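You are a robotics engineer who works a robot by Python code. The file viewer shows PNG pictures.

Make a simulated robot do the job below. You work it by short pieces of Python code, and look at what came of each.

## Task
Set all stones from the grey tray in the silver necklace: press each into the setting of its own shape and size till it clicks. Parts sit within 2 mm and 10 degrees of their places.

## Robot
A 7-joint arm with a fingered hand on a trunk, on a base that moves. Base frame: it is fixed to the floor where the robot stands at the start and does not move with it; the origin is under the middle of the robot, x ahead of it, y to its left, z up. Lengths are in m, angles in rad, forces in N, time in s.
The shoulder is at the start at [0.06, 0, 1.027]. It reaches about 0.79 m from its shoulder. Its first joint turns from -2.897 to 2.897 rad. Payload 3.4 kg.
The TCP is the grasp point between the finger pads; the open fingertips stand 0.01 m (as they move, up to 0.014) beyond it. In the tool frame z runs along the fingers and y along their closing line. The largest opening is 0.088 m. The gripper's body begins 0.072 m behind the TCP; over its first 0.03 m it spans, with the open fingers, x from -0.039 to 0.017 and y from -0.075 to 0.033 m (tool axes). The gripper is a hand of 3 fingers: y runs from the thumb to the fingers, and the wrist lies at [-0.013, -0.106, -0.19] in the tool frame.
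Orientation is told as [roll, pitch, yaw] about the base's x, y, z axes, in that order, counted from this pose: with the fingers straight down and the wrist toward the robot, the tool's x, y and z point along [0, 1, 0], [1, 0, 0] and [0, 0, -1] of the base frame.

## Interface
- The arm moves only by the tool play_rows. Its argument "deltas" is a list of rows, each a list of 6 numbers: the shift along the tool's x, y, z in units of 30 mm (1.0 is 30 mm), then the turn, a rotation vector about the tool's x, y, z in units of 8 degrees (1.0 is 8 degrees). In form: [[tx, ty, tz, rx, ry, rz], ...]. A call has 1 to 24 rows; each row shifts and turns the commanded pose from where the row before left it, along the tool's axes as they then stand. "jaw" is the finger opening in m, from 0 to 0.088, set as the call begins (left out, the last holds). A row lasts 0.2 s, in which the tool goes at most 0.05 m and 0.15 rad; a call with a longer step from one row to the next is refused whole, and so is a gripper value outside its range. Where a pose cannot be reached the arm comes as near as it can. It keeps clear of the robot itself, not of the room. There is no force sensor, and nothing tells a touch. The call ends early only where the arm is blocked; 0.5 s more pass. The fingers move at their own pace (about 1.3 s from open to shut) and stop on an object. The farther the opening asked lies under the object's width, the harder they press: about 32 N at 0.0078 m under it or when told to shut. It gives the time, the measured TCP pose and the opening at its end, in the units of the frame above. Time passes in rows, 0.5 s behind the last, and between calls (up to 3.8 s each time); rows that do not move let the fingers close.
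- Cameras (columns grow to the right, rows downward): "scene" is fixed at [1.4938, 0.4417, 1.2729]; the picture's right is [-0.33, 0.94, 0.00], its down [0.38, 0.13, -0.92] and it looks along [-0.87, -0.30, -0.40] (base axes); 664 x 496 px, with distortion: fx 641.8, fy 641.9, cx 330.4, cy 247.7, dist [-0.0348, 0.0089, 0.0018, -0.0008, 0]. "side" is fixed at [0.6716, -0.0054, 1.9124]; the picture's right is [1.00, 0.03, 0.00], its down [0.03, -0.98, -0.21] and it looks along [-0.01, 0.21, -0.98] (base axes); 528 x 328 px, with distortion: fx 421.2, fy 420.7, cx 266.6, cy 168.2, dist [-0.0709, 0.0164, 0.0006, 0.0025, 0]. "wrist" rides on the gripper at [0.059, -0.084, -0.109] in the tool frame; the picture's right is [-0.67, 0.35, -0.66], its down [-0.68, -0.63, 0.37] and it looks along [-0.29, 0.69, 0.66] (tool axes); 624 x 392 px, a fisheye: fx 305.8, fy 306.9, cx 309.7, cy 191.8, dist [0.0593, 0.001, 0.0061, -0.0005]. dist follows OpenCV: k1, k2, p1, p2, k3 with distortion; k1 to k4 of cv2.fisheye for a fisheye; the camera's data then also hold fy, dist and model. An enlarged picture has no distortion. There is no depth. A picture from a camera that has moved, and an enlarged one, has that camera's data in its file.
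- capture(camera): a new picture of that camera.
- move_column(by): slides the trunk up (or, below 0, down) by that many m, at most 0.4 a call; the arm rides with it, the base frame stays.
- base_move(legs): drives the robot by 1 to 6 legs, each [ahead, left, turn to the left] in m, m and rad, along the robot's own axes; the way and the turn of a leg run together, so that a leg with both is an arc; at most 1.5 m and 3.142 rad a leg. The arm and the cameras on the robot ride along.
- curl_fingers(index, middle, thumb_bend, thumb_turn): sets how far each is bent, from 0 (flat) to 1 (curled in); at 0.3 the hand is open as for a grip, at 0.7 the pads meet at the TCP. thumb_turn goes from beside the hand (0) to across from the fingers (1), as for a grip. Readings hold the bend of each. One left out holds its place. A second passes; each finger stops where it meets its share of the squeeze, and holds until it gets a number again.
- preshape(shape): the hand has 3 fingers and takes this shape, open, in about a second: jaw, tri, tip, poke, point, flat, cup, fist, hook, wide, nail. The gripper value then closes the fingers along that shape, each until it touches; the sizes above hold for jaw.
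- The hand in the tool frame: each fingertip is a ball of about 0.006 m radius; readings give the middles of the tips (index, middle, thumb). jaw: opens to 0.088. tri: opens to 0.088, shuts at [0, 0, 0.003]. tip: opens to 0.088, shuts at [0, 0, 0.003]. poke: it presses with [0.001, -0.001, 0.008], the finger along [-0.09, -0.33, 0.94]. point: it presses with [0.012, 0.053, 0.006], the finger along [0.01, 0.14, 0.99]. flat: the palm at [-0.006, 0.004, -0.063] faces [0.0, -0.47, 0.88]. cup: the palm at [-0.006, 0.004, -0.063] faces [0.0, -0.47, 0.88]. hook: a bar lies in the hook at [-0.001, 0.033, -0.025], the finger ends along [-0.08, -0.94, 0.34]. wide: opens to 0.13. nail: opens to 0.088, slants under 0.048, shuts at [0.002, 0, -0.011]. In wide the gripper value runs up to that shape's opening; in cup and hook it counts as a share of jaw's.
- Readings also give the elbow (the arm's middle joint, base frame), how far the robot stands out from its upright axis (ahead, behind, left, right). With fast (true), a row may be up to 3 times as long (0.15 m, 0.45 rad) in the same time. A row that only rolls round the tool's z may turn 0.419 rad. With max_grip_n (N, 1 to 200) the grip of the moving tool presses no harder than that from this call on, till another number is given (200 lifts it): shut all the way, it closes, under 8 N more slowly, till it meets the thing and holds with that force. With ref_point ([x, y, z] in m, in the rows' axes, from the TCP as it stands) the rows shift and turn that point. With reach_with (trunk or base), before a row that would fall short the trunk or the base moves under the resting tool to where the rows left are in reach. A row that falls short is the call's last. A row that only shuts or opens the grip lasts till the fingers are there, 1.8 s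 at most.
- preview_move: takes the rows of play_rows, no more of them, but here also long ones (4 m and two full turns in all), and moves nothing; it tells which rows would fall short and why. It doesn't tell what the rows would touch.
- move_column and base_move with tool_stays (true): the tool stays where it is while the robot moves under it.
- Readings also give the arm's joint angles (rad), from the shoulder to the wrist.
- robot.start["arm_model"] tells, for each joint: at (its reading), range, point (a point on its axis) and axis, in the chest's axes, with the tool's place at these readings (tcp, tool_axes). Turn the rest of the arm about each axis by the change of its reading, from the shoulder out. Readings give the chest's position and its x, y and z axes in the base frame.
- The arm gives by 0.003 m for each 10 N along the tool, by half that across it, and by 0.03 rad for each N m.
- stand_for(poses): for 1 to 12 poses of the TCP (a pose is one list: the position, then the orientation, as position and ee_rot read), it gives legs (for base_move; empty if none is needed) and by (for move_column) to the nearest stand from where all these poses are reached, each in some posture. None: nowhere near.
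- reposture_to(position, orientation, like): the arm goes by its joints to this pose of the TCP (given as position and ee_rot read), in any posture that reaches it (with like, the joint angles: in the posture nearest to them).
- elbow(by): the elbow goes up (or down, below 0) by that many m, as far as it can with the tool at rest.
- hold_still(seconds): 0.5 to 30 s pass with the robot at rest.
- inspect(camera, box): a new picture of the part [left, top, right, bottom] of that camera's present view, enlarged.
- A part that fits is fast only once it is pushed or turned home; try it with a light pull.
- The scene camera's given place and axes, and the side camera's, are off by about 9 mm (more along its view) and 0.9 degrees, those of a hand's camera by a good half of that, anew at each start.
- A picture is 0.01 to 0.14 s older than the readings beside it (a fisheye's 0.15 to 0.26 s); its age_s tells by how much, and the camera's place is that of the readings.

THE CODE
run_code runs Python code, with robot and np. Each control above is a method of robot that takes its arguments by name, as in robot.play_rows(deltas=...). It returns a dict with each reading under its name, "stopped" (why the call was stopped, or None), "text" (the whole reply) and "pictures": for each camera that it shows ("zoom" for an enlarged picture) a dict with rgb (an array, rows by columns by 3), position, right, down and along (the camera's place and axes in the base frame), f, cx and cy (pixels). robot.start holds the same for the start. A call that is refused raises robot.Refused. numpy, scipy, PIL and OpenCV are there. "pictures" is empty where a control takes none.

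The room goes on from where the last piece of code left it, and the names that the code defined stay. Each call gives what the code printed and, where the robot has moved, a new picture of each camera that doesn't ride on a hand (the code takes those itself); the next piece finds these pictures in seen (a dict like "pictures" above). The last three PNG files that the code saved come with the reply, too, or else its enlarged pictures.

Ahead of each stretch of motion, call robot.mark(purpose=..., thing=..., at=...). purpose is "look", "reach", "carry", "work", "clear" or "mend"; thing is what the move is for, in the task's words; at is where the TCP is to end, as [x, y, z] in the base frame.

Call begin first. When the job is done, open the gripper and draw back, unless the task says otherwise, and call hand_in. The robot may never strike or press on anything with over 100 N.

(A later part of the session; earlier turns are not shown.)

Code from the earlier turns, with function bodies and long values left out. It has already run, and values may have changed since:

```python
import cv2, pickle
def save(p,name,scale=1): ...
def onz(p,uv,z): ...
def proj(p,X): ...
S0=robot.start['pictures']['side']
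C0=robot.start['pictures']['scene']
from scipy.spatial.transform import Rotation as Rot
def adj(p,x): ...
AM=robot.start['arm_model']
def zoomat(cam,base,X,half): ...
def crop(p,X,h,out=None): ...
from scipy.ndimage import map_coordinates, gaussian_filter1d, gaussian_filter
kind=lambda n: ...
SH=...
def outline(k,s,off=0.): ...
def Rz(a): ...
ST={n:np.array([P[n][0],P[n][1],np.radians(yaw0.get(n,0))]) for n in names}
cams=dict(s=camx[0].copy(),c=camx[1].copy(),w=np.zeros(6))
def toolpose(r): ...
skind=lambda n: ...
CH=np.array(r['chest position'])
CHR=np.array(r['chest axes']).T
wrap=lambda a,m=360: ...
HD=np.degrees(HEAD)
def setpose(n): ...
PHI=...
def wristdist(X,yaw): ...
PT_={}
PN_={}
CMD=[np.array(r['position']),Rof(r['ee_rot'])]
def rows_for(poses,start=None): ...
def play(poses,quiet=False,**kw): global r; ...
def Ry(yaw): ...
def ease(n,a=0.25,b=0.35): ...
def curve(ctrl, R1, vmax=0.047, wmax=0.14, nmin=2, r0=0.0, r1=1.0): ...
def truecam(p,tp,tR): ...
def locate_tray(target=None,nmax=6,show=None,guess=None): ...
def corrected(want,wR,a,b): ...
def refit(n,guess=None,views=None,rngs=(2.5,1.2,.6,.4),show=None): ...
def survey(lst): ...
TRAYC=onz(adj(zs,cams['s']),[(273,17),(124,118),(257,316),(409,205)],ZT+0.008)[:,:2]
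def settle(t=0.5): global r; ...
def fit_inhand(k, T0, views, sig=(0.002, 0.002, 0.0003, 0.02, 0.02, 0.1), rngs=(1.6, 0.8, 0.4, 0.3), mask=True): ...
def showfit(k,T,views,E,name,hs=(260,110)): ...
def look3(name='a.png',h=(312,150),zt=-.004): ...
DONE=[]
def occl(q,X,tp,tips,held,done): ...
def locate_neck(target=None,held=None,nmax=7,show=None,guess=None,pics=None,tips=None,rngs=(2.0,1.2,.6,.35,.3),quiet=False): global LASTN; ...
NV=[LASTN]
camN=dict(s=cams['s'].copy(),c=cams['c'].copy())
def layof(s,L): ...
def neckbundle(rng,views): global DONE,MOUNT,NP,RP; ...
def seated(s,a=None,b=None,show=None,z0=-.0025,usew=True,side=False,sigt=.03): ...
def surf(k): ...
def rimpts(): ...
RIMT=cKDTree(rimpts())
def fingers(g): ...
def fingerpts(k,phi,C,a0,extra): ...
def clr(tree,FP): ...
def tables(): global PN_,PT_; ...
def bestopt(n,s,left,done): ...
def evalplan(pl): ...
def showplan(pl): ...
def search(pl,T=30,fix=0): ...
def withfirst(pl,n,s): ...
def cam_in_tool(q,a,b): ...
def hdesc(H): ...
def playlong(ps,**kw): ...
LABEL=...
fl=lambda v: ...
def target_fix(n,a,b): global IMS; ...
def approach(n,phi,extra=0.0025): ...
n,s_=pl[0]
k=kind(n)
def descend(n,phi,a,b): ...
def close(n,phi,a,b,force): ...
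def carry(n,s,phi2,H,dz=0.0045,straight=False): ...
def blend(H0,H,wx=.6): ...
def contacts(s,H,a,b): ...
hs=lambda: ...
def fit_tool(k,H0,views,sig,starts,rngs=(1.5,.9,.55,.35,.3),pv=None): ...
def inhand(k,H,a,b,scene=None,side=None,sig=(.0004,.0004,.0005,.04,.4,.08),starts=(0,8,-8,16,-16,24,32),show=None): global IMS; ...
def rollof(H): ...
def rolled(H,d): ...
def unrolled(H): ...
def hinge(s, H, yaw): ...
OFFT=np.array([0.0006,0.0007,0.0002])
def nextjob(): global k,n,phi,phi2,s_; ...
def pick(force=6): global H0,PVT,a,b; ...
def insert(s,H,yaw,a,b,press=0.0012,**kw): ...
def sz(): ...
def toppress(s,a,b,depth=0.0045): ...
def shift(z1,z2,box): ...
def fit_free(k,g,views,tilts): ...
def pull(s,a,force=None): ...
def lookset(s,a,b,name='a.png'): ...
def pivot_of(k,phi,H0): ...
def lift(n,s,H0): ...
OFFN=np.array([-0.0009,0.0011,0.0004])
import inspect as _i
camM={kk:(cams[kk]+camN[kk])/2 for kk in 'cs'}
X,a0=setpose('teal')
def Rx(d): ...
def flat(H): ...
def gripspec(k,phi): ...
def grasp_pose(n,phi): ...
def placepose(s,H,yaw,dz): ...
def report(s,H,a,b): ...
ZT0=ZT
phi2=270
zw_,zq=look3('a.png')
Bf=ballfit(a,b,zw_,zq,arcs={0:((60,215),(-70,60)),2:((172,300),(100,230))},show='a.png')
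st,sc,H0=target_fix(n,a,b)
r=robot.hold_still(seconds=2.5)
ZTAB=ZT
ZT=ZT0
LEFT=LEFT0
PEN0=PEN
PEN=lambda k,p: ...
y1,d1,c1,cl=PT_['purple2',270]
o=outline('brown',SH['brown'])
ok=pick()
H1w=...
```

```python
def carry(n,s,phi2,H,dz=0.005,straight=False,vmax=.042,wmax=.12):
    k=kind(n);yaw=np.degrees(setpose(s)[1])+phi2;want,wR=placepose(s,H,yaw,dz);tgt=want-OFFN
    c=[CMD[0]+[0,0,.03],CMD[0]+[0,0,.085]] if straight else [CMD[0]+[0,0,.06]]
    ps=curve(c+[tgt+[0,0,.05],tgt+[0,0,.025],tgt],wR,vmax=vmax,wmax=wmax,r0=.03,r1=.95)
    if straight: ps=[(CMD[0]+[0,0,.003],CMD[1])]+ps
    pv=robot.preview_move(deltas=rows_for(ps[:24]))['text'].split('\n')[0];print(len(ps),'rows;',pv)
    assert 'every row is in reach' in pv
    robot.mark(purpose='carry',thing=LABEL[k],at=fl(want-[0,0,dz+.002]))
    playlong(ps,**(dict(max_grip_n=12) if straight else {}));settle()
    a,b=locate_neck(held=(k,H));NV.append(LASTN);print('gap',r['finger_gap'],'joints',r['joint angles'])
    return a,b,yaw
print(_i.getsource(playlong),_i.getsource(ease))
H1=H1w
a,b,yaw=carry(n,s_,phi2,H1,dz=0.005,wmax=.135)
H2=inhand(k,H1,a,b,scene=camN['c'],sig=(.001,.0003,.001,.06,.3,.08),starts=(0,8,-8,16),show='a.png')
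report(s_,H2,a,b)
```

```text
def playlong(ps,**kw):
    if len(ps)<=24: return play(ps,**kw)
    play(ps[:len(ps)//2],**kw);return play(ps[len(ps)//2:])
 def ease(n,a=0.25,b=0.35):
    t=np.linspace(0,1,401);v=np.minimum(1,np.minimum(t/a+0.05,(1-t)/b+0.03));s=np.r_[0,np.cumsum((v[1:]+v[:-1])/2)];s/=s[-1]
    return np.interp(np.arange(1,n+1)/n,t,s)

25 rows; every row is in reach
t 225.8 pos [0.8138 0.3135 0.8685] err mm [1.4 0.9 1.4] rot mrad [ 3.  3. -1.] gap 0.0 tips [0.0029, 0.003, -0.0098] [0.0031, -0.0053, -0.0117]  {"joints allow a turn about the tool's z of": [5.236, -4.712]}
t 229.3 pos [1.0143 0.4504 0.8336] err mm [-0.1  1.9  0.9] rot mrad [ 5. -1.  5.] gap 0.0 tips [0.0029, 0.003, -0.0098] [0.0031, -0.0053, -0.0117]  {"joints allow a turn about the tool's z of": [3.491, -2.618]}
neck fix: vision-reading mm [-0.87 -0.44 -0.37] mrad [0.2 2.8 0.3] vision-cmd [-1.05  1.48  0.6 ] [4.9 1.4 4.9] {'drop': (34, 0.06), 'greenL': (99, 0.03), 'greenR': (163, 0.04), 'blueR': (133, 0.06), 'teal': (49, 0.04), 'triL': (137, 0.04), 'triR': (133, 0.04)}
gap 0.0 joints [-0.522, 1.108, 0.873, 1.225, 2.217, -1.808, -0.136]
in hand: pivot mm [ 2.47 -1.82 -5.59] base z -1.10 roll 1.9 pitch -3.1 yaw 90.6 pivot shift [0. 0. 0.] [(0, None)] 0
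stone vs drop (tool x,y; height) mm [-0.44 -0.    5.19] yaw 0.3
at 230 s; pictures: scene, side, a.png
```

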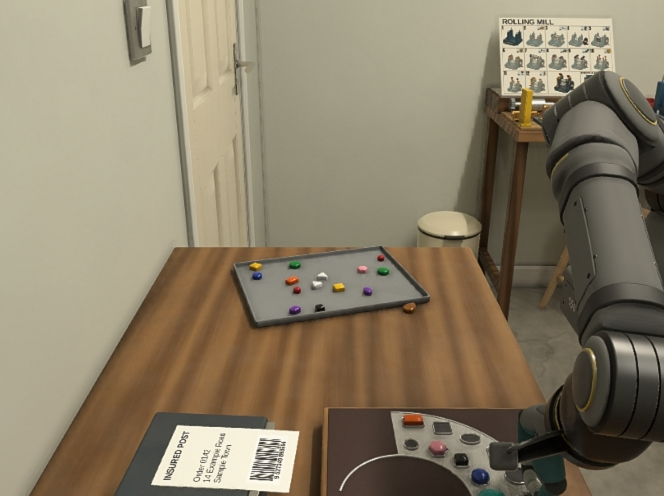

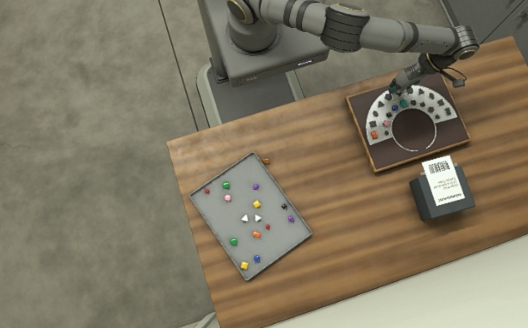

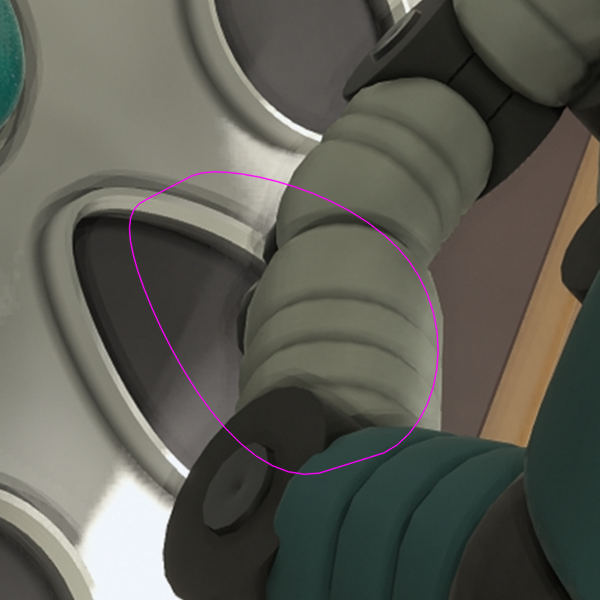

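```python
def enh(q,u,h,size=600,g=.55):
    im=q['rgb'].astype(np.float32)/255;M=np.array([[size/(2*h),0,size/2-u[0]*size/(2*h)],[0,size/(2*h),size/2-u[1]*size/(2*h)]])
    o=cv2.warpAffine(im,M,(size,size),flags=cv2.INTER_CUBIC);o=np.clip(o/np.percentile(o,97),0,1)**g
    return (o*255).astype(np.uint8)
qz=adj(zq,camM['c']);print(zq['rgb'].shape,zw_['rgb'].shape)
ims=[enh(qz,proj(qz,Bf[i]-[0,0,.004])[0],38) for i in(0,1)]
save(np.hstack(ims),'a.png')
qc=adj(C0,cams['c']);qs=adj(S0,cams['s'])
Xb=onz(qs,np.array([[266.,161.]]),ZTAB+.004)[0];Xp=onz(qs,np.array([[255.5,187.]]),ZT+.004)[0];print(Xb,Xp)
p1=adj(zoomat('scene',qc,Xb,(55,41)),cams['c']);p2=adj(zoomat('side',qs,Xb,(44,27)),cams['s']);p3=adj(zoomat('scene',qc,Xp,(55,41)),cams['c']);p4=adj(zoomat('side',qs,Xp,(44,27)),cams['s'])
save(np.vstack([np.hstack([crop(p1,Xb,140,500),crop(p2,Xb,90,500)]),np.hstack([crop(p3,Xp,140,500),crop(p4,Xp,90,500)])]),'b.png')
```

```text
(498, 664, 3) (624, 624, 3)
[0.6595 0.246  0.8051] [0.6342 0.1738 0.8088]
at 230 s; pictures: a.png, b.png
```

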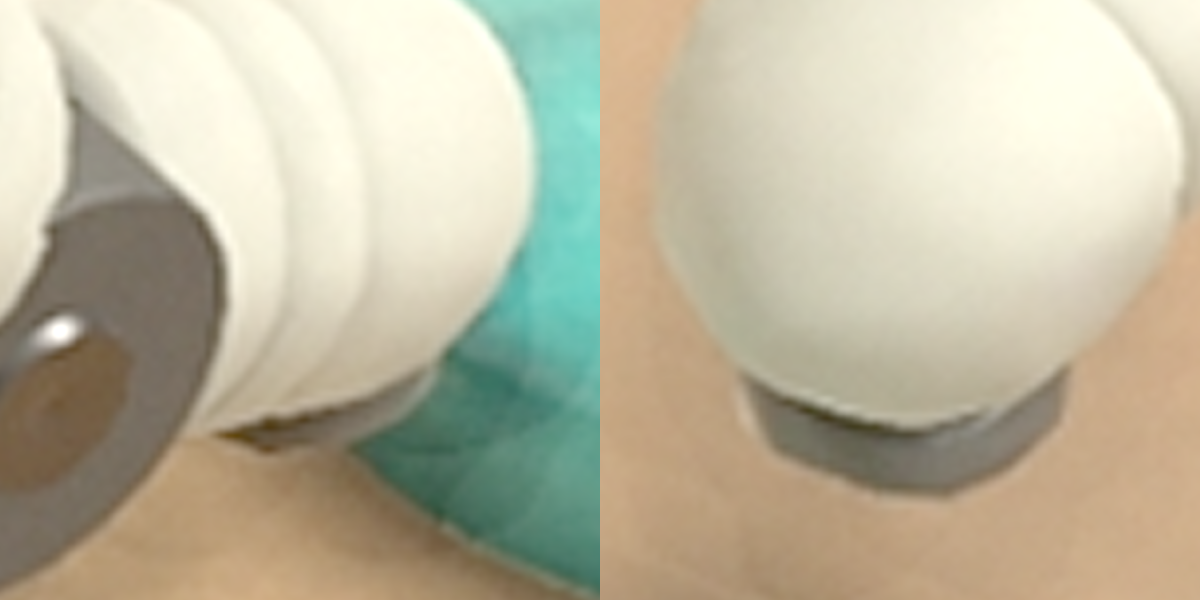

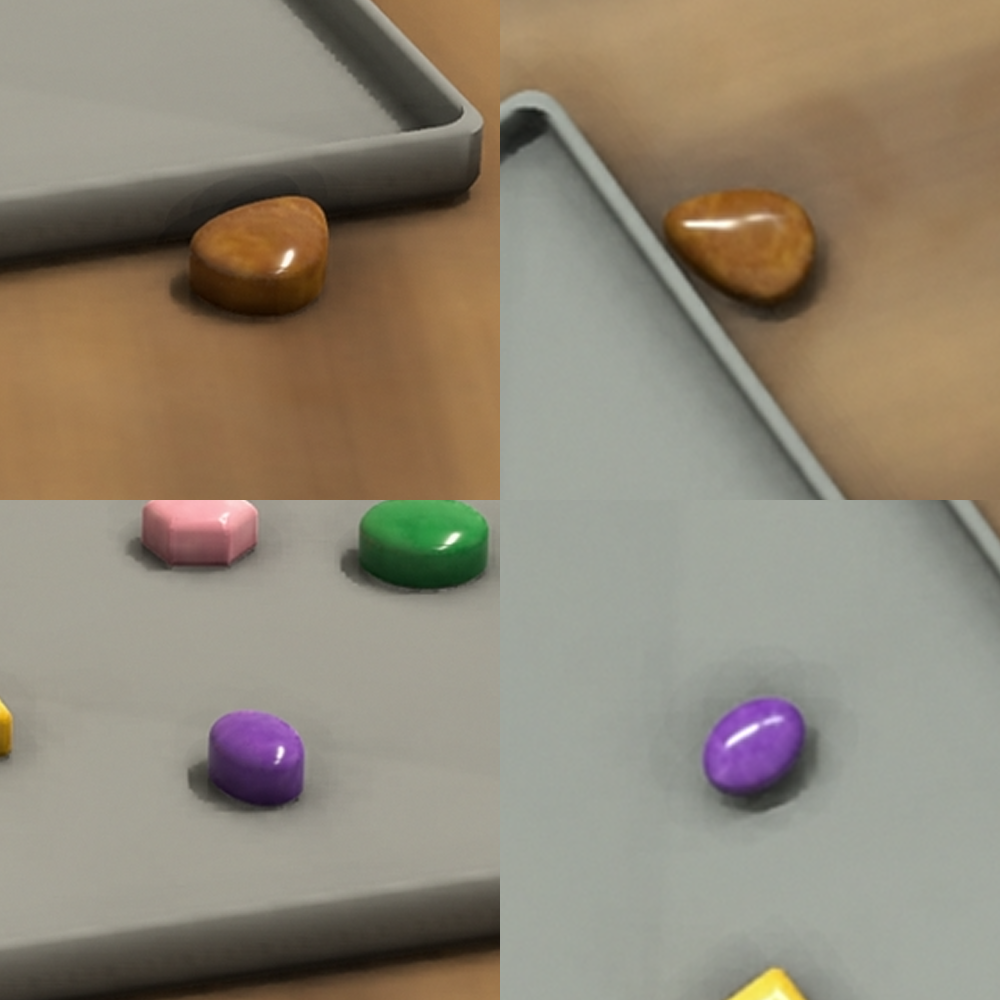

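```python
v=[p1,p2]
T,x,rs,E=fit_inhand('brown',(np.r_[Xb[:2],ZTAB],Rz(np.radians(165))),[(q,None) for q in v],sig=(.003,.003,.001,.02,.02,.4),rngs=(3,2,1.4,.9,.5,.3,.3))
print(T[0],np.round(np.degrees(Rot.from_matrix(T[1]).as_euler('xyz')),1),rs);Tb=T
showfit('brown',T,[(q,None) for q in v],E,'a.png',[120,50])
st,rs=refit('purple1',[Xp[0],Xp[1],np.radians(42)],[p3,p4],rngs=(3,2,1.2,.6,.4));print(st,rs);ST['purple1']=st
print(survey([n_ for n_ in LEFT]))
print(TRAYC, RIMT.data[:,2].min(),RIMT.data[:,2].max(),len(RIMT.data))
Pw=RIMT.data[np.linalg.norm(RIMT.data[:,:2]-Xb[:2],axis=1)<.05].copy();Pw[:,2]+=ZT
ims=[]
for q,h in((p1,240),(p2,150)):
    u=proj(q,Xb)[0];im=crop(q,Xb,h,700)
    for e in (proj(q,Pw)-u+h)*350/h: cv2.circle(im,(int(e[0]),int(e[1])),1,(255,0,255),-1)
    ims.append(im)
save(np.hstack(ims),'b.png')
```

```text
[0.6574 0.2481 0.801 ] [ -0.7   0.1 166.1] [(62, 0.06), (41, 0.23)]
[0.6347 0.1749 0.6954] [0.01, 0.22]
{'red1': (array([ 0.2,  0.1, -0. ]), [0.06]), 'green1': (array([ 0.1, -0. ,  0. ]), [0.01]), 'purple1': (array([0., 0., 0.]), [0.04]), 'pink1': (array([ 0.1,  0. , -0. ]), [0.07]), 'yellow1': (array([0. , 0. , 0.7]), [0.01]), 'black2': (array([ 0.1,  0. , -0.6]), [0.03]), 'white1': (array([-0.7, -0.1, -0. ]), [0.2]), 'white2': (array([-0.4, -0.2,  0. ]), [0.19]), 'purple2': (array([-0.1,  0. ,  0.1]), [0.04]), 'red2': (array([0., 0., 0.]), [0.06]), 'orange2': (array([-0.,  0., -0.]), [0.07]), 'green2': (array([0.1, 0. , 0. ]), [0.04]), 'blue2': (array([ 0.2,  0.1, -0. ]), [0.06]), 'yellow2': (array([-0.2, -0.1, -1.5]), [0.05])}
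[[ 0.6254  0.2673]
 [ 0.4625  0.1443]
 [ 0.6217 -0.0661]
 [ 0.7846  0.0584]] 0.002 0.0075 7920
at 230 s; pictures: a.png, b.png
```

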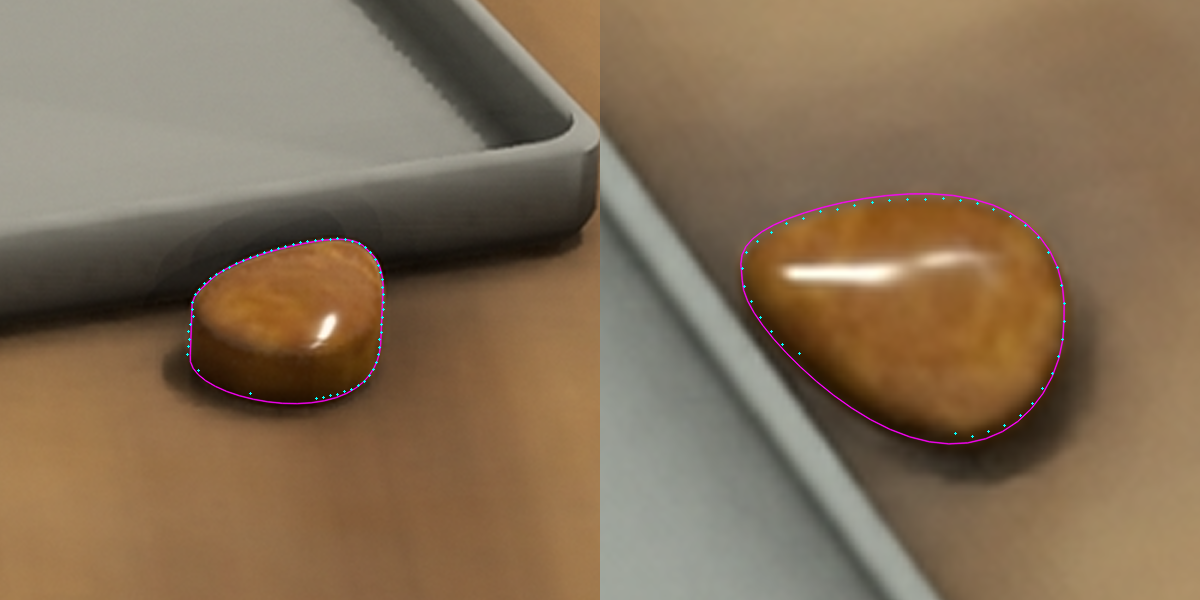

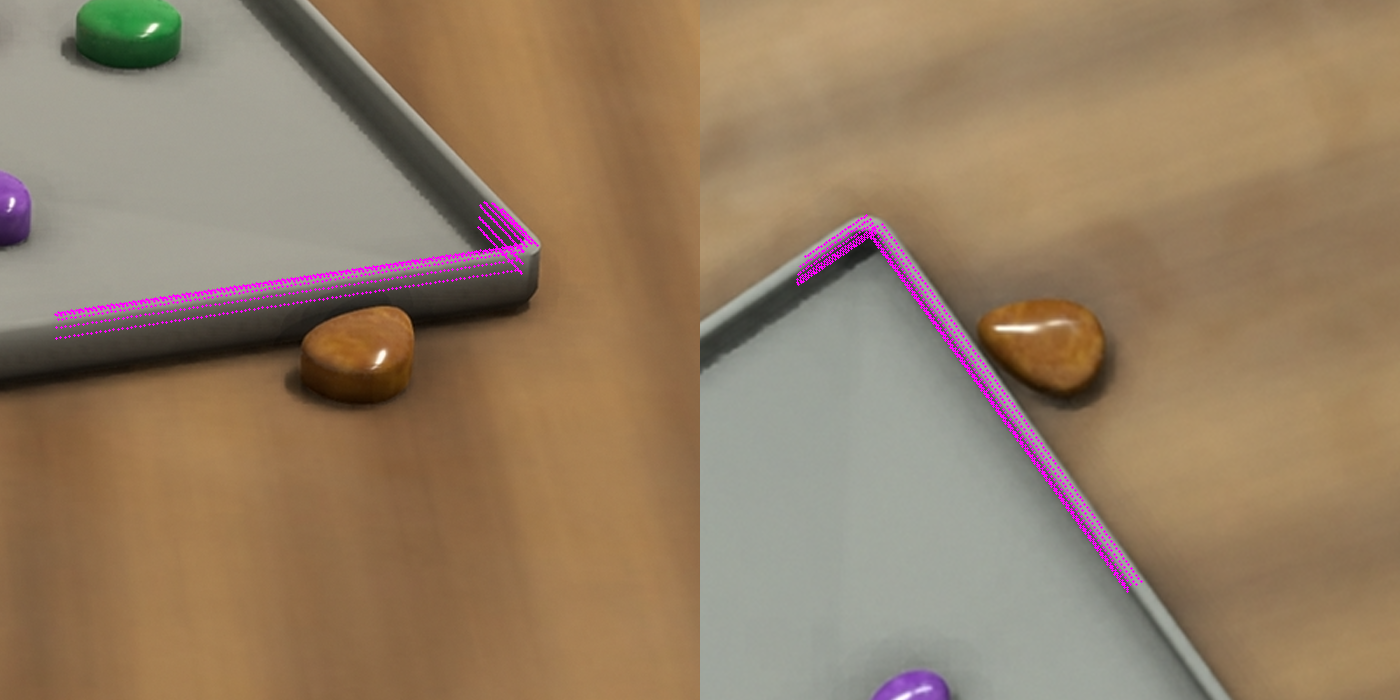

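```python
uW=(TRAYC[0]-TRAYC[3]);uW/=np.linalg.norm(uW);vW=np.array([uW[1],-uW[0]]);print(np.degrees(np.arctan2(*uW[::-1])),np.degrees(np.arctan2(*vW[::-1])))
O_=TRAYC[0]
def prof(q,z,us,vs,f):
    out=[]
    for u in us:
        Pp=np.c_[O_+u*uW+vs[:,None]*vW,np.full(len(vs),z)];uv=proj(q,Pp);im=f(q['rgb'].astype(float))
        out.append(map_coordinates(im,[uv[:,1],uv[:,0]],order=1))
    return np.array(out)
vs=np.linspace(-.006,.008,141)
for us in (np.linspace(-.02,-.006,10),np.linspace(-.075,-.055,10)):
    g=prof(p2,ZT+.007,us,vs,lambda im:im[...,2]).mean(0);d=np.gradient(g);print('side outer edge v',round(vs[d.argmin()]*1000,2),'inner',round(vs[d.argmax()]*1000,2))
vs2=np.linspace(-.006,.012,181)
for us in (np.linspace(-.02,-.006,10),np.linspace(-.085,-.065,10)):
    g=prof(p1,ZTAB,us,vs2,lambda im:im[...,0]-im[...,2]).mean(0);g2=prof(p1,ZTAB,us,vs2,lambda im:im.sum(2)).mean(0);print('scene foot: darkest v',round(vs2[g2.argmin()]*1000,2),np.round(g[::10]).tolist())
ob=outline('brown',SH['brown']);Bw=ob@Rz(np.radians(166.1))[:2,:2].T+Tb[0][:2]-O_;print('stone u range',(Bw@uW).min(),(Bw@uW).max(),'v range',(Bw@vW).min(),(Bw@vW).max())
```

```text
127.29963392485311 37.29963392485311
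side outer edge v 2.3 inner -0.6
side outer edge v 2.1 inner -0.6
scene foot: darkest v 1.8 [14.0, 14.0, 16.0, 17.0, 17.0, 15.0, 14.0, 13.0, 15.0, 18.0, 25.0, 35.0, 42.0, 48.0, 54.0, 58.0, 61.0, 63.0, 63.0]
scene foot: darkest v 0.3 [15.0, 15.0, 15.0, 13.0, 12.0, 11.0, 11.0, 13.0, 18.0, 23.0, 33.0, 44.0, 51.0, 59.0, 65.0, 69.0, 71.0, 72.0, 73.0]
stone u range -0.04630584818681729 -0.02444916526338534 v range 0.004852442180504945 0.02494213583485384
at 230 s; pictures: none, as the robot has not moved
```

```python
from scipy.interpolate import splprep,splev
tck,_=splprep((np.vstack([ob,ob[:1]])*1000).T,s=0,per=True);OB=np.array(splev(np.linspace(0,1,240,endpoint=False),tck)).T
cm=np.array([-1.1,0]);OBc=OB-cm
def simpush(path,q0,mu,muw,rp=4.6,rho=6.5,vw=2.2):
    # frame: X along -u (push direction), Y along v; quasi-static, penalty contacts, regularised friction
    q=np.array(q0,float);out=[];dq=np.zeros(3)
    for P0,P1 in zip(path[:-1],path[1:]):
        N=int(np.linalg.norm(P1-P0)/.05)+1
        for i in range(N):
            P=P0+(P1-P0)*(i+1)/N;dP=(P1-P0)/N;c,s=np.cos(q[2]),np.sin(q[2]);W=OBc@np.array([[c,s],[-s,c]])
            d=np.linalg.norm(W+q[:2]-P,axis=1);j=d.argmin();jw=W[:,1].argmin();C=[]
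            if d[j]<rp: C.append((W[j],(W[j]+q[:2]-P)/d[j],rp-d[j],mu,dP))
            if W[jw,1]+q[1]<vw+.1: C.append((W[jw],np.array([0,1.]),vw-W[jw,1]-q[1],muw,np.zeros(2)))
            if not C: continue
            lam=np.zeros((len(C),2));dq=np.zeros(3);Mi=np.array([1,1,1/rho**2])
            for it in range(40):
                for m,(rr,nn,pen,mm,vv) in enumerate(C):
                    tt=np.array([-nn[1],nn[0]]);Jn=np.r_[nn,rr[0]*nn[1]-rr[1]*nn[0]];Jt=np.r_[tt,rr[0]*tt[1]-rr[1]*tt[0]]
                    l=max(0,lam[m,0]+(pen-Jn@dq)/(Jn@(Mi*Jn)));dq+=Mi*Jn*(l-lam[m,0]);lam[m,0]=l
                    l=np.clip(lam[m,1]+(tt@vv-Jt@dq)/(Jt@(Mi*Jt)),-mm*lam[m,0],mm*lam[m,0]);dq+=Mi*Jt*(l-lam[m,1]);lam[m,1]=l
            q+=dq
        out.append(np.r_[P,q[:2],np.degrees(q[2])])
    return np.array(out)
e1,e2=-uW,vW
c0=(Tb[0][:2]+Rz(np.radians(166.1))[:2,:2]@cm/1000-O_)*1000;th0=np.radians(166.1)-np.arctan2(e1[1],e1[0]);q0=[c0@e1,c0@e2,th0];print(np.round(q0[:2],1),np.degrees(th0),np.cross(e1,e2))
for vp in(9.6,10.5):
  for mu,muw in((.2,.2),(.8,.5)):
    o_=simpush([np.array([x_,vp]) for x_ in(17,22,25,28,31,34,37,40,43)],q0,mu,muw);print(vp,mu);print(np.round(o_[:,[0,2,3,4]],1).T)
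```

```text
[35.5 14.4] 218.80036607514688 1.0
9.6 0.2
[[ 22.   25.   28.   31.   34.   37.   40.   43. ]
 [ 36.7  38.6  40.8  43.1  45.3  47.4  49.2  50.9]
 [ 14.5  14.8  15.4  16.2  17.2  18.2  19.2  20.1]
 [226.2 236.6 245.7 253.5 261.3 269.9 279.4 289.4]]
9.6 0.8
[[ 22.   25.   28.   31.   34.   37.   40.   43. ]
 [ 37.2  39.6  41.8  43.8  45.6  47.2  48.5  49.7]
 [ 15.1  16.1  17.2  18.3  19.5  20.5  21.5  22.2]
 [222.3 228.  234.5 241.9 250.2 259.5 269.7 280.7]]
10.5 0.2
[[ 22.   25.   28.   31.   34.   37.   40.   43. ]
 [ 36.6  38.7  41.   43.5  45.9  48.2  50.4  52.4]
 [ 14.5  14.7  15.2  15.9  16.8  17.8  18.8  19.7]
 [225.6 235.6 243.9 250.7 257.4 265.  273.3 282.5]]
10.5 0.8
[[ 22.   25.   28.   31.   34.   37.   40.   43. ]
 [ 37.1  39.6  42.   44.2  46.2  48.   49.6  51. ]
 [ 15.   15.9  17.   18.   19.1  20.2  21.3  22.2]
 [221.8 227.  233.  239.9 247.6 256.3 266.  276.5]]
at 230 s; pictures: none, as the robot has not moved
```

```python
yawW=np.degrees(np.arctan2(e1[1],e1[0]));RW=Ry(yawW)
def thumbat(Xm,vm,z,tip=(.0012,-.0205)): return np.r_[O_+e1*(Xm/1000-tip[1])+e2*(vm/1000-tip[0]),z]
want=thumbat(15,10.5,ZTAB-.0025);tgt=want+[0,0,.014]-OFFT
ps=curve([CMD[0]+[0,0,.05],tgt+[0,0,.09],tgt+[0,0,.035],tgt],RW,r0=.03,r1=.95)
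pv=robot.preview_move(deltas=rows_for(ps[:24]))['text'].split('\n')[0];print(len(ps),'rows;',pv,want)
assert 'every row is in reach' in pv and len(ps)<=24
robot.mark(purpose='mend',thing='brown stone that slipped beside the tray',at=fl(want))
play(ps,jaw=0.026);settle()
a,b=locate_tray(None);print('to go',np.round((want-a)*1000,2),r['fingertips'])
zw_,zq=look3('a.png',h=(312,200),zt=0)
X=toolpose(r)[0];q=adj(zoomat('side',qs,X,(44,27)),cams['s']);save(crop(q,X,150,600),'b.png')
```

```text
21 rows; would fall short: row 13, 14, 15, 16, 17, 18 (row 13: joint 4 at its end (1 is at the shoulder); short by 0.02 m and 0.087 rad; another posture of the arm reaches the last pose; with reach_with the robot looks for a place from which the rows are in reach) [0.6544 0.2446 0.7986]
Traceback (most recent call last):
  File "code115", line 6, in <module>
    assert 'every row is in reach' in pv and len(ps)<=24
           ^^^^^^^^^^^^^^^^^^^^^^^^^^^^^^^^^^^^^^^^^^^^^
AssertionError
at 230 s; pictures: scene, side
```

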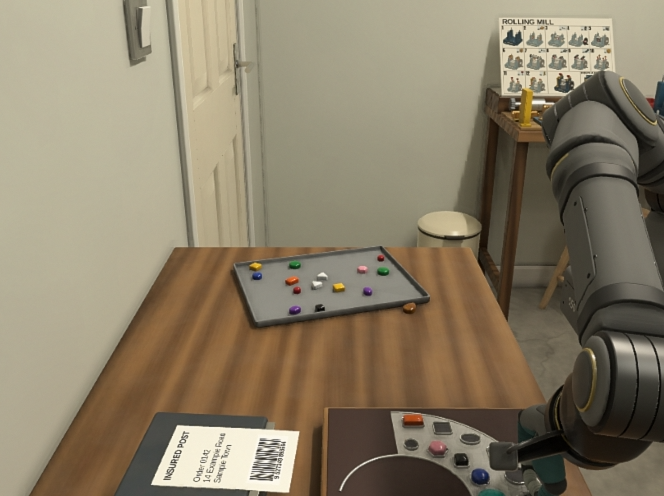

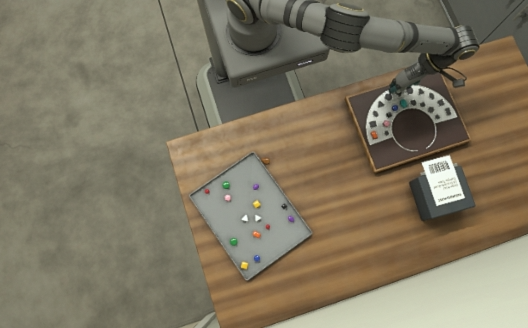

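```python
def wd_(p,R): return np.linalg.norm(p+R@np.array([-0.013,-0.106,-0.19])-(CH+CHR@[0.0607,0,0]))
print(np.round([wd_(p,R) for p,R in ps],3))
for bul in(0.04,0.07,0.10):
    mid=(CMD[0]+tgt)/2+[0.3*bul,-2*bul,0.09]
    ps=curve([CMD[0]+[0,0,.05],mid,tgt+[0.01,-bul*.3,.06],tgt+[0,0,.03],tgt],RW,r0=.03,r1=.97)
    pv=robot.preview_move(deltas=rows_for(ps[:24]))['text'].split('\n')[0];print(bul,len(ps),'rows;',pv[:200]);print(np.round([wd_(p,R) for p,R in ps],3))
```

```text
[0.508 0.503 0.488 0.466 0.436 0.403 0.37  0.337 0.306 0.277 0.254 0.237 0.228 0.23  0.24  0.253 0.267 0.277 0.279 0.28  0.28 ]
0.04 20 rows; every row is in reach
[0.509 0.505 0.491 0.471 0.443 0.413 0.382 0.351 0.322 0.296 0.274 0.259 0.253 0.254 0.261 0.269 0.276 0.28  0.28  0.28 ]
0.07 20 rows; every row is in reach
[0.509 0.505 0.494 0.476 0.451 0.423 0.395 0.366 0.339 0.315 0.294 0.279 0.27  0.268 0.271 0.275 0.279 0.28  0.28  0.28 ]
0.1 20 rows; every row is in reach
[0.509 0.506 0.496 0.48  0.458 0.433 0.407 0.381 0.356 0.334 0.314 0.299 0.288 0.283 0.281 0.281 0.281 0.281 0.28  0.28 ]
at 230 s; pictures: scene, side
```

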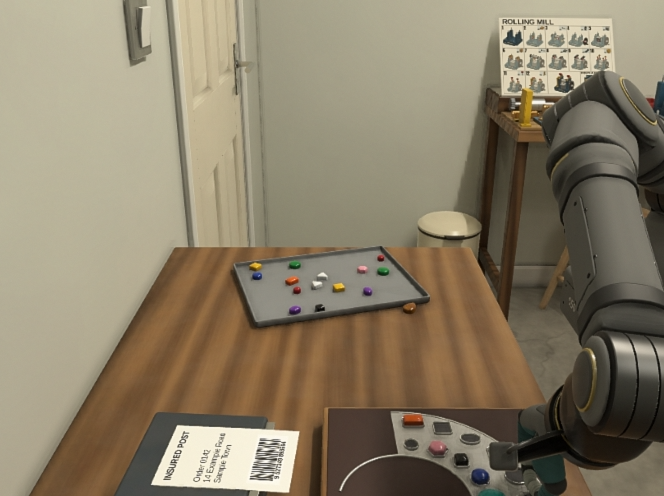

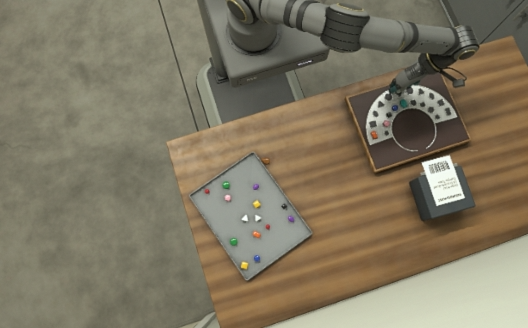

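```python
print(np.round([p for p,_ in ps],3)[::2])
assert all(p[2]>0.84 for p,_ in ps[1:-4])
robot.mark(purpose='mend',thing='brown stone that slipped beside the tray',at=fl(want))
play(ps,jaw=0.026);settle()
a,b=locate_tray(None);print('to go',np.round((want-a)*1000,2),r['fingertips'],r['joint angles'])
zw_,zq=look3('a.png',h=(312,200),zt=0)
X=toolpose(r)[0];q=adj(zoomat('side',qs,X,(44,27)),cams['s']);save(crop(q,X,150,600),'b.png')
```

```text
[[1.014 0.447 0.838]
 [1.001 0.426 0.855]
 [0.969 0.381 0.87 ]
 [0.924 0.331 0.879]
 [0.873 0.287 0.883]
 [0.815 0.253 0.881]
 [0.751 0.231 0.873]
 [0.694 0.228 0.856]
 [0.661 0.238 0.835]
 [0.654 0.244 0.816]]
t 235.0 pos [0.6539 0.2448 0.8119] err mm [ 0.1  0.9 -0.5] rot mrad [ 4.  0. -2.] gap 0.025 tips [0.001, 0.0189, -0.0108] [0.0029, -0.0189, -0.0112]  {"joints allow a turn about the tool's z of": [0.0, 0.0]}
tray fix: vision-reading mm [-0.92 -0.07  0.39] mrad [ 0.2 -0.2  0.2] vision-cmd [-0.88  0.78 -0.12] [ 3.8  0.1 -2. ] {'green1': 0.03, 'pink1': 0.05, 'red2': 0.11}
to go [  1.48  -0.08 -13.68] [[0.001, 0.0189, -0.0108], [-0.0084, -0.0025, -0.0397], [0.0029, -0.0189, -0.0112]] [1.623, 0.766, 1.204, 2.377, 1.656, -0.178, -2.683]
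at 235 s; pictures: scene, side, a.png, b.png
```

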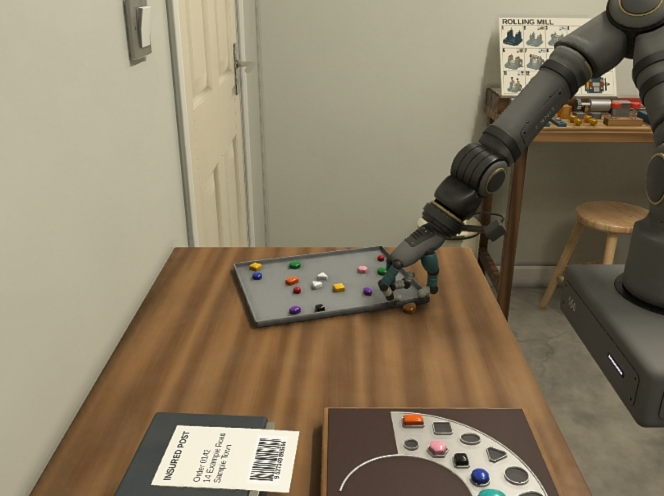

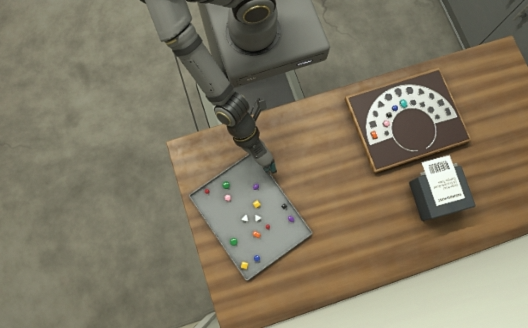

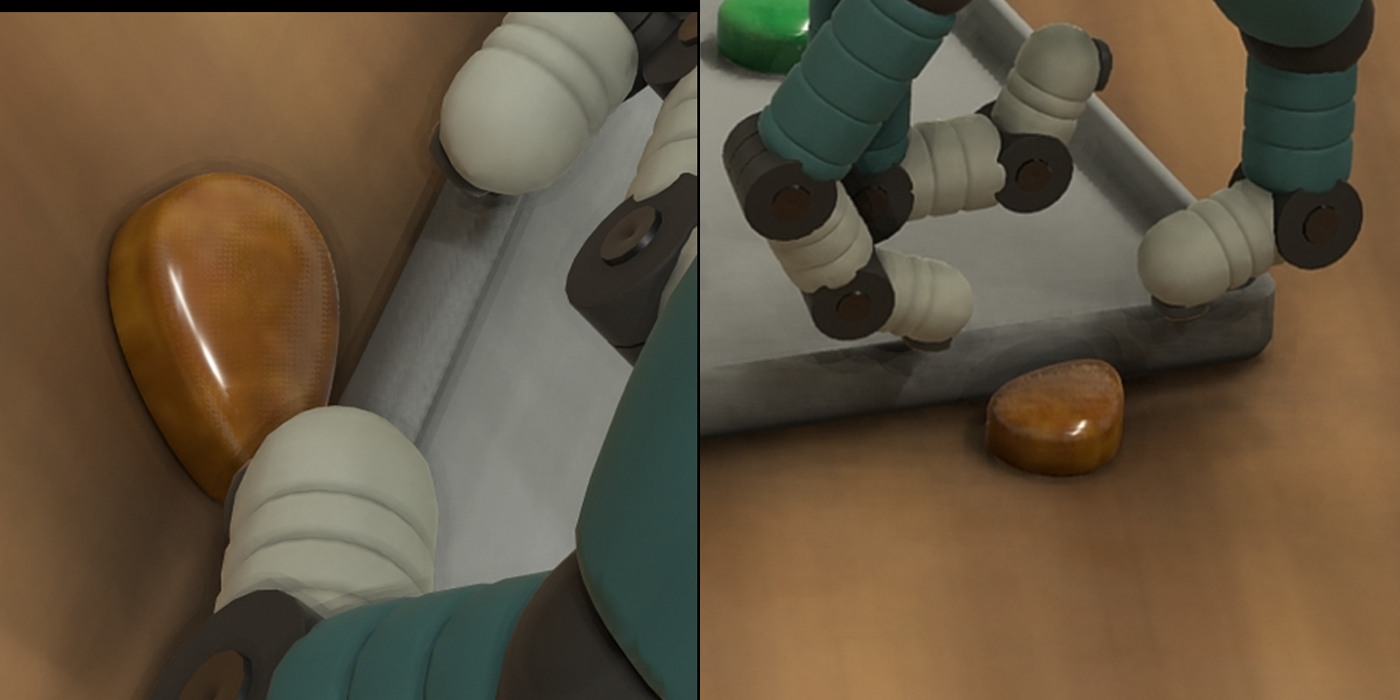

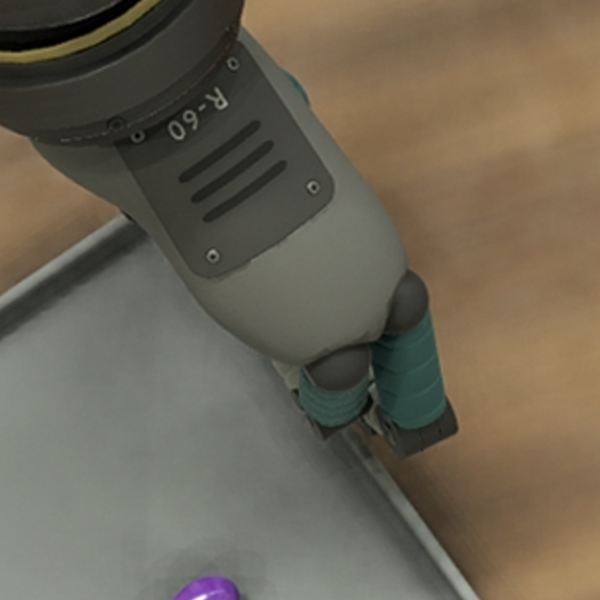

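```python
ZT=ZTAB;ST['brown']=np.r_[Tb[0][:2],np.radians(166.1)]
st,sc,_=target_fix('brown',a,b);ZT=ZT0;ST['brown']=st
qw=truecam(zw_,a,b)
vs2=np.linspace(-.004,.008,121)
g=prof(qw,ZTAB,np.linspace(-.055,-.044,10),vs2,lambda im:im[...,0]-im[...,2]).mean(0);print('wall foot v',round(vs2[np.gradient(g).argmax()]*1000,2))
c0=(st[:2]+Rz(st[2])[:2,:2]@cm/1000-O_)*1000;q0=[c0@e1,c0@e2,st[2]-np.radians(yawW)];print(np.round(q0[:2],1),np.degrees(q0[2]))
Ow=np.array([np.r_[a+b@np.array(t)] for t in r['fingertips']]);print('tips X,v',np.round((Ow[:,:2]-O_)@np.c_[e1,e2]*1000,1).tolist())
print([(j['range']) for j in AM['joints']] if isinstance(AM,dict) and 'joints' in AM else AM)
tp_,tR_=corrected(want,RW,a,b);E1=np.r_[e1,0]
ps=[(tp_+[0,0,z],tR_) for z in(.011,.005,.001)]+[(tp_+E1*d,tR_) for d in(.001,.004,.008,.012,.016,.020,.023,.023,.020,.018)]
print(robot.preview_move(deltas=rows_for(ps))['text'][:600])
save(IMS[0],'a.png')
```

```text
target brown shift mm/deg [-0.12  0.27  0.41] [(205, 0.02)] 161
wall foot v 1.4
[35.2 14.5] 219.20844264873378
tips X,v [[53.5, 9.1], [32.1, -0.3], [15.7, 11.1]]
{'at': [-0.17296, -0.35413, -0.97878, 2.05652, 0.23422, 0.85155, -0.95993], 'range': [[-2.86234, 2.86234], [-1.46608, 2.05949], [-2.56563, 2.56563], [0.03491, 2.56563], [-2.86234, 2.86234], [-2.00713, 2.00713], [-3.00197, 3.00197]], 'point': [[0.0607, -0.0002, -0.1532], [0.0608, -0.0002, 0.0003], [0.0342, -0.0049, 0.0736], [-0.0054, -0.0407, 0.2512], [0.0685, -0.1153, 0.2561], [0.2251, -0.2453, 0.1996], [0.2672, -0.2452, 0.1437]], 'axis': [[-0.0008, 0.0002, -1.0], [-0.1721, 0.9851, 0.0003], [-0.3408, -0.0598, 0.9382], [0.671, 0.6836, 0.2873], [0.7415, -0.6154, -0.2675], [0.654, 0.5738, 0.4929], [0.6012, 0.0012, -0.7991]], 'slides': [False, False, False, False, False, False, False], 'tcp':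 [0.3309, -0.2323, 0.0097], 'tool_axes': [[-0.001, 1.0, 0.0007], [1.0, 0.001, -0.0008], [-0.0008, 0.0007, -1.0]]}
every row is in reach
fingertips at the last pose, as now bent (base frame): [[0.679, 0.216, 0.81], [0.658, 0.228, 0.839], [0.656, 0.247, 0.81]]
at 235 s; pictures: scene, side, a.png
```

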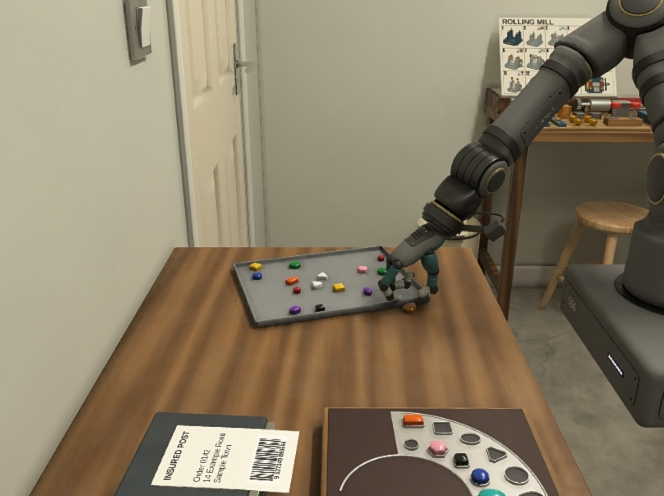

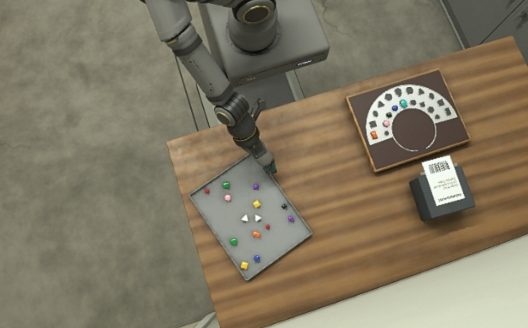

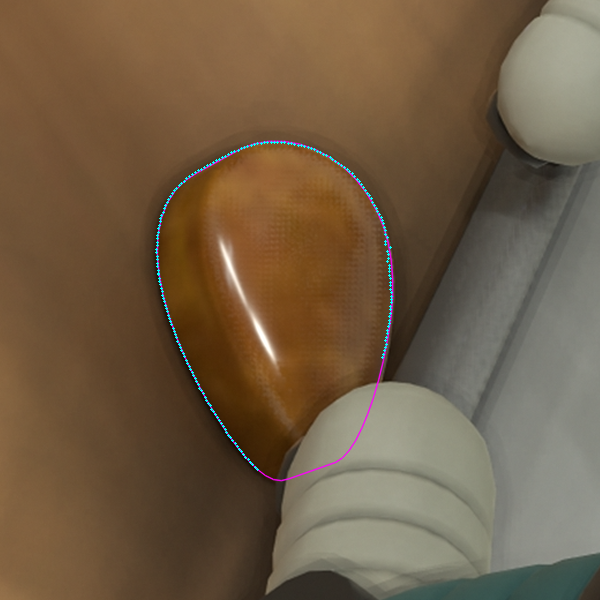

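```python
tp2=tp_-E1*.0008-np.r_[e2,0]*.0003
ps=[(tp2+[0,0,z],tR_) for z in(.0115,.006,.0015)]+[(tp2+E1*d,tR_) for d in(.0005,.004,.008,.012,.016,.020,.023,.0235,.021,.0185)]
play(ps);settle()
a,b=locate_tray(None);print(r['fingertips'],r['joint angles'])
zw_,zq=look3('a.png',h=(312,200),zt=-.002)
```

```text
t 238.6 pos [0.6657 0.2309 0.7986] err mm [-0.   1.3 -0.1] rot mrad [7. 0. 4.] gap 0.0264 tips [0.001, 0.0189, -0.0108] [0.001, -0.0191, -0.0115]  {"joints allow a turn about the tool's z of": [0.0, 0.0]}
tray fix: vision-reading mm [-0.04 -0.12  0.44] mrad [-0.1  0.  -0.1] vision-cmd [-0.06  1.47  0.31] [7.3 0.4 3.7] {'pink1': 0.05}
[[0.001, 0.0189, -0.0108], [-0.0084, -0.0025, -0.0397], [0.001, -0.0191, -0.0115]] [1.506, 0.831, 1.134, 2.318, 1.452, -0.204, -2.491]
at 239 s; pictures: scene, side, a.png
```

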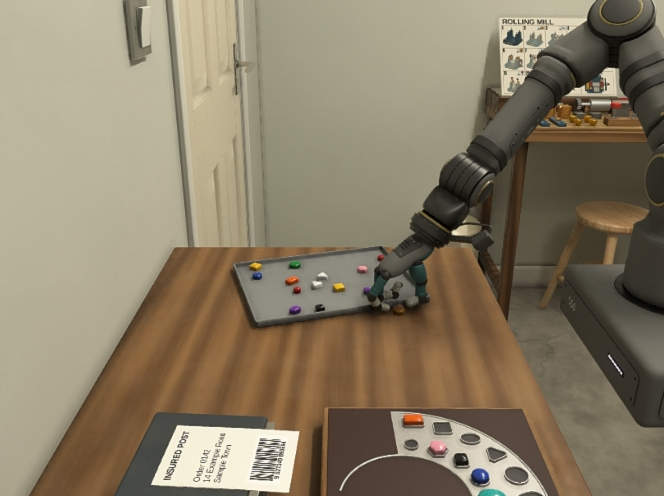

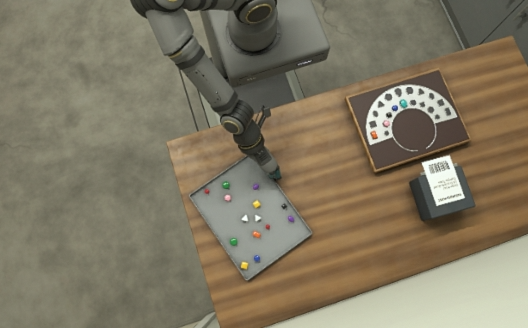

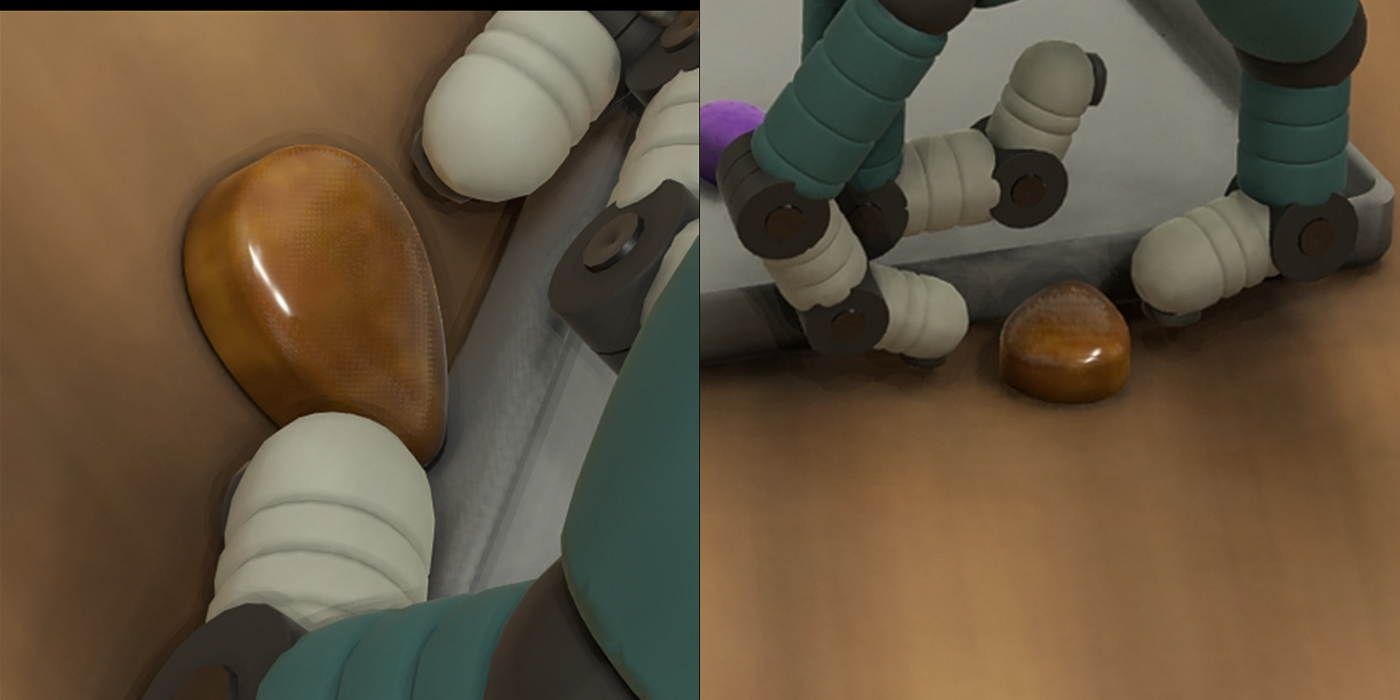

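```python
v=[adj(zq,cams['c']),truecam(zw_,a,b)]
best=None
for th in(240,250,260,270):
    g0=O_+e1*.0495+e2*.0165
    T,x,rs,E=fit_inhand('brown',(np.r_[g0,ZTAB],Rz(np.radians(th+yawW))),[(v[0],None),(v[1],None)],sig=(.003,.003,.0005,.01,.01,.4),rngs=(3,2,1.4,.9,.5,.3,.3))
    print(th,T[0],np.round(np.degrees(Rot.from_matrix(T[1]).as_euler('xyz')),1),rs)
    if best is None or rs[1][1]<best[0]: best=(rs[1][1],T,E)
T=best[1];ST['brown']=np.r_[T[0][:2],np.arctan2(T[1][1,0],T[1][0,0])]
ZT=ZTAB;st,sc,_=target_fix('brown',a,b);ZT=ZT0;ST['brown']=st;save(IMS[0],'a.png')
print('in wall frame',np.round([(st[:2]-O_)@e1*1000,(st[:2]-O_)@e2*1000,np.degrees(st[2])-yawW+360],1))
FP=fingerpts('brown',90,st,st[2],2.5);vv=(FP[0][:,:2]-O_)@e2-FP[1];print('min v of fingers',vv.min())
```

```text
240 [0.6683 0.2345 0.8009] [   0.4    0.1 -171. ] [(49, 0.1), (211, 0.04)]
250 [0.6683 0.2344 0.8009] [   0.4   -0.1 -170.8] [(49, 0.08), (213, 0.04)]
260 [0.6683 0.2344 0.8009] [   0.4   -0.1 -170.7] [(49, 0.09), (211, 0.03)]
270 [0.6683 0.2345 0.8009] [   0.4   -0.1 -170.8] [(49, 0.1), (211, 0.04)]
target brown shift mm/deg [-0.04  0.29 -0.45] [(206, 0.04)] 144
in wall frame [ 51.8  14.4 241.5]
min v of fingers -0.0057662043343309965
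at 239 s; pictures: a.png
```

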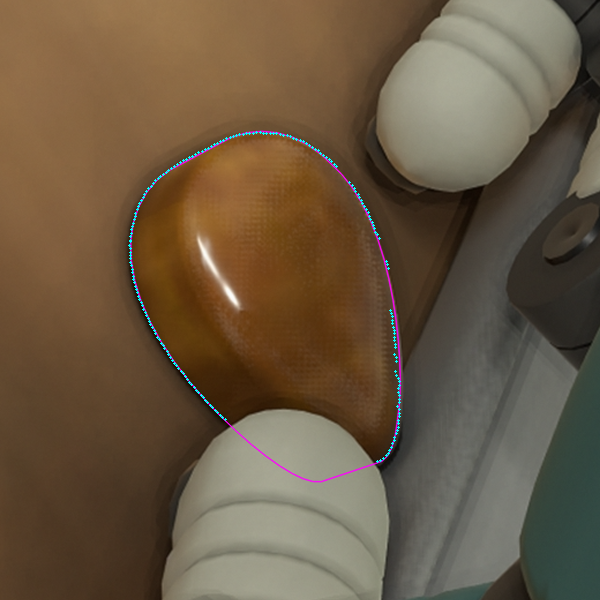

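```python
def simpush2(paths,q0,mu,muw,rp=4.6,rho=6.5,vw=2.2):
    q=np.array(q0,float);out=[];paths=np.array(paths,float)
    for P0,P1 in zip(paths[:-1],paths[1:]):
        N=int(np.abs(P1-P0).max()/.05)+1
        for i in range(N):
            PP=P0+(P1-P0)*(i+1)/N;dPP=(P1-P0)/N;c,s=np.cos(q[2]),np.sin(q[2]);W=OBc@np.array([[c,s],[-s,c]]);C=[]
            for P,dP in zip(PP,dPP):
                d=np.linalg.norm(W+q[:2]-P,axis=1);j=d.argmin()
                if d[j]<rp: C.append((W[j],(W[j]+q[:2]-P)/d[j],rp-d[j],mu,dP))
            jw=W[:,1].argmin()
            if W[jw,1]+q[1]<vw+.1: C.append((W[jw],np.array([0,1.]),vw-W[jw,1]-q[1],muw,np.zeros(2)))
            if not C: continue
            lam=np.zeros((len(C),2));dq=np.zeros(3);Mi=np.array([1,1,1/rho**2])
            for it in range(30):
                for m,(rr,nn,pen,mm,vv) in enumerate(C):
                    tt=np.array([-nn[1],nn[0]]);Jn=np.r_[nn,rr[0]*nn[1]-rr[1]*nn[0]];Jt=np.r_[tt,rr[0]*tt[1]-rr[1]*tt[0]]
                    l=max(0,lam[m,0]+(pen-Jn@dq)/(Jn@(Mi*Jn)));dq+=Mi*Jn*(l-lam[m,0]);lam[m,0]=l
                    l=np.clip(lam[m,1]+(tt@vv-Jt@dq)/(Jt@(Mi*Jt)),-mm*lam[m,0],mm*lam[m,0]);dq+=Mi*Jt*(l-lam[m,1]);lam[m,1]=l
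            q+=dq
        out.append(np.r_[q[:2]-Rz(q[2])[:2,:2]@cm,np.degrees(q[2])])
    return np.array(out)
Ow=np.array([a+b@np.array(t) for t in r['fingertips']]);TP=(Ow[:,:2]-O_)@np.c_[e1,e2]*1000;print('tips X,v',np.round(TP,1).tolist())
for mu in(.05,.2,.5,1.):
    for rho in(6.5,9,11):
        print(mu,rho,np.round(simpush2([[[16,TP[2,1]]],[[TP[2,0]+5,TP[2,1]]]],q0,mu,.2,rho=rho)[-1],1))
c1=(st[:2]+Rz(st[2])[:2,:2]@cm/1000-O_)*1000;q1=[c1@e1,c1@e2,st[2]-np.radians(yawW)+2*np.pi]
for mu in(.2,.5):
    Xc=50.5;print(mu,np.round(simpush2([[TP[2],TP[0]]]+[[[Xc-g/2,TP[2,1]],[Xc+g/2,TP[0,1]]] for g in(30,27,25,24,23,22,21)],q1,mu,.2,rho=10),1).T)
```

```text
tips X,v [[72.1, 11.2], [50.8, 1.6], [34.1, 10.9]]
0.05 6.5 [ 50.5  16.2 270.5]
0.05 9 [ 51.2  14.6 255.5]
0.05 11 [ 51.5  13.7 247.3]
0.2 6.5 [ 50.   17.3 269. ]
0.2 9 [ 50.9  16.2 254.2]
0.2 11 [ 51.4  15.6 246.2]
0.5 6.5 [ 49.2  19.7 263.1]
0.5 9 [ 50.5  18.6 251.6]
0.5 11 [ 51.2  17.8 244.9]
1.0 6.5 [ 49.2  19.9 262.6]
1.0 9 [ 50.5  18.6 251.6]
1.0 11 [ 51.2  17.8 244.9]
0.2 [[ 51.8  50.7  50.4  50.5  50.7  50.7  50.8]
 [ 14.4  14.7  15.4  16.   16.8  17.6  18.5]
 [241.5 241.9 245.8 250.5 255.2 258.8 261.4]]
0.5 [[ 51.8  50.5  50.4  50.5  50.6  50.6  50.5]
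 [ 14.4  14.5  15.3  16.   16.7  17.4  18.2]
 [241.5 240.7 246.1 251.  256.2 262.  267.6]]
at 239 s; pictures: none, as the robot has not moved
```

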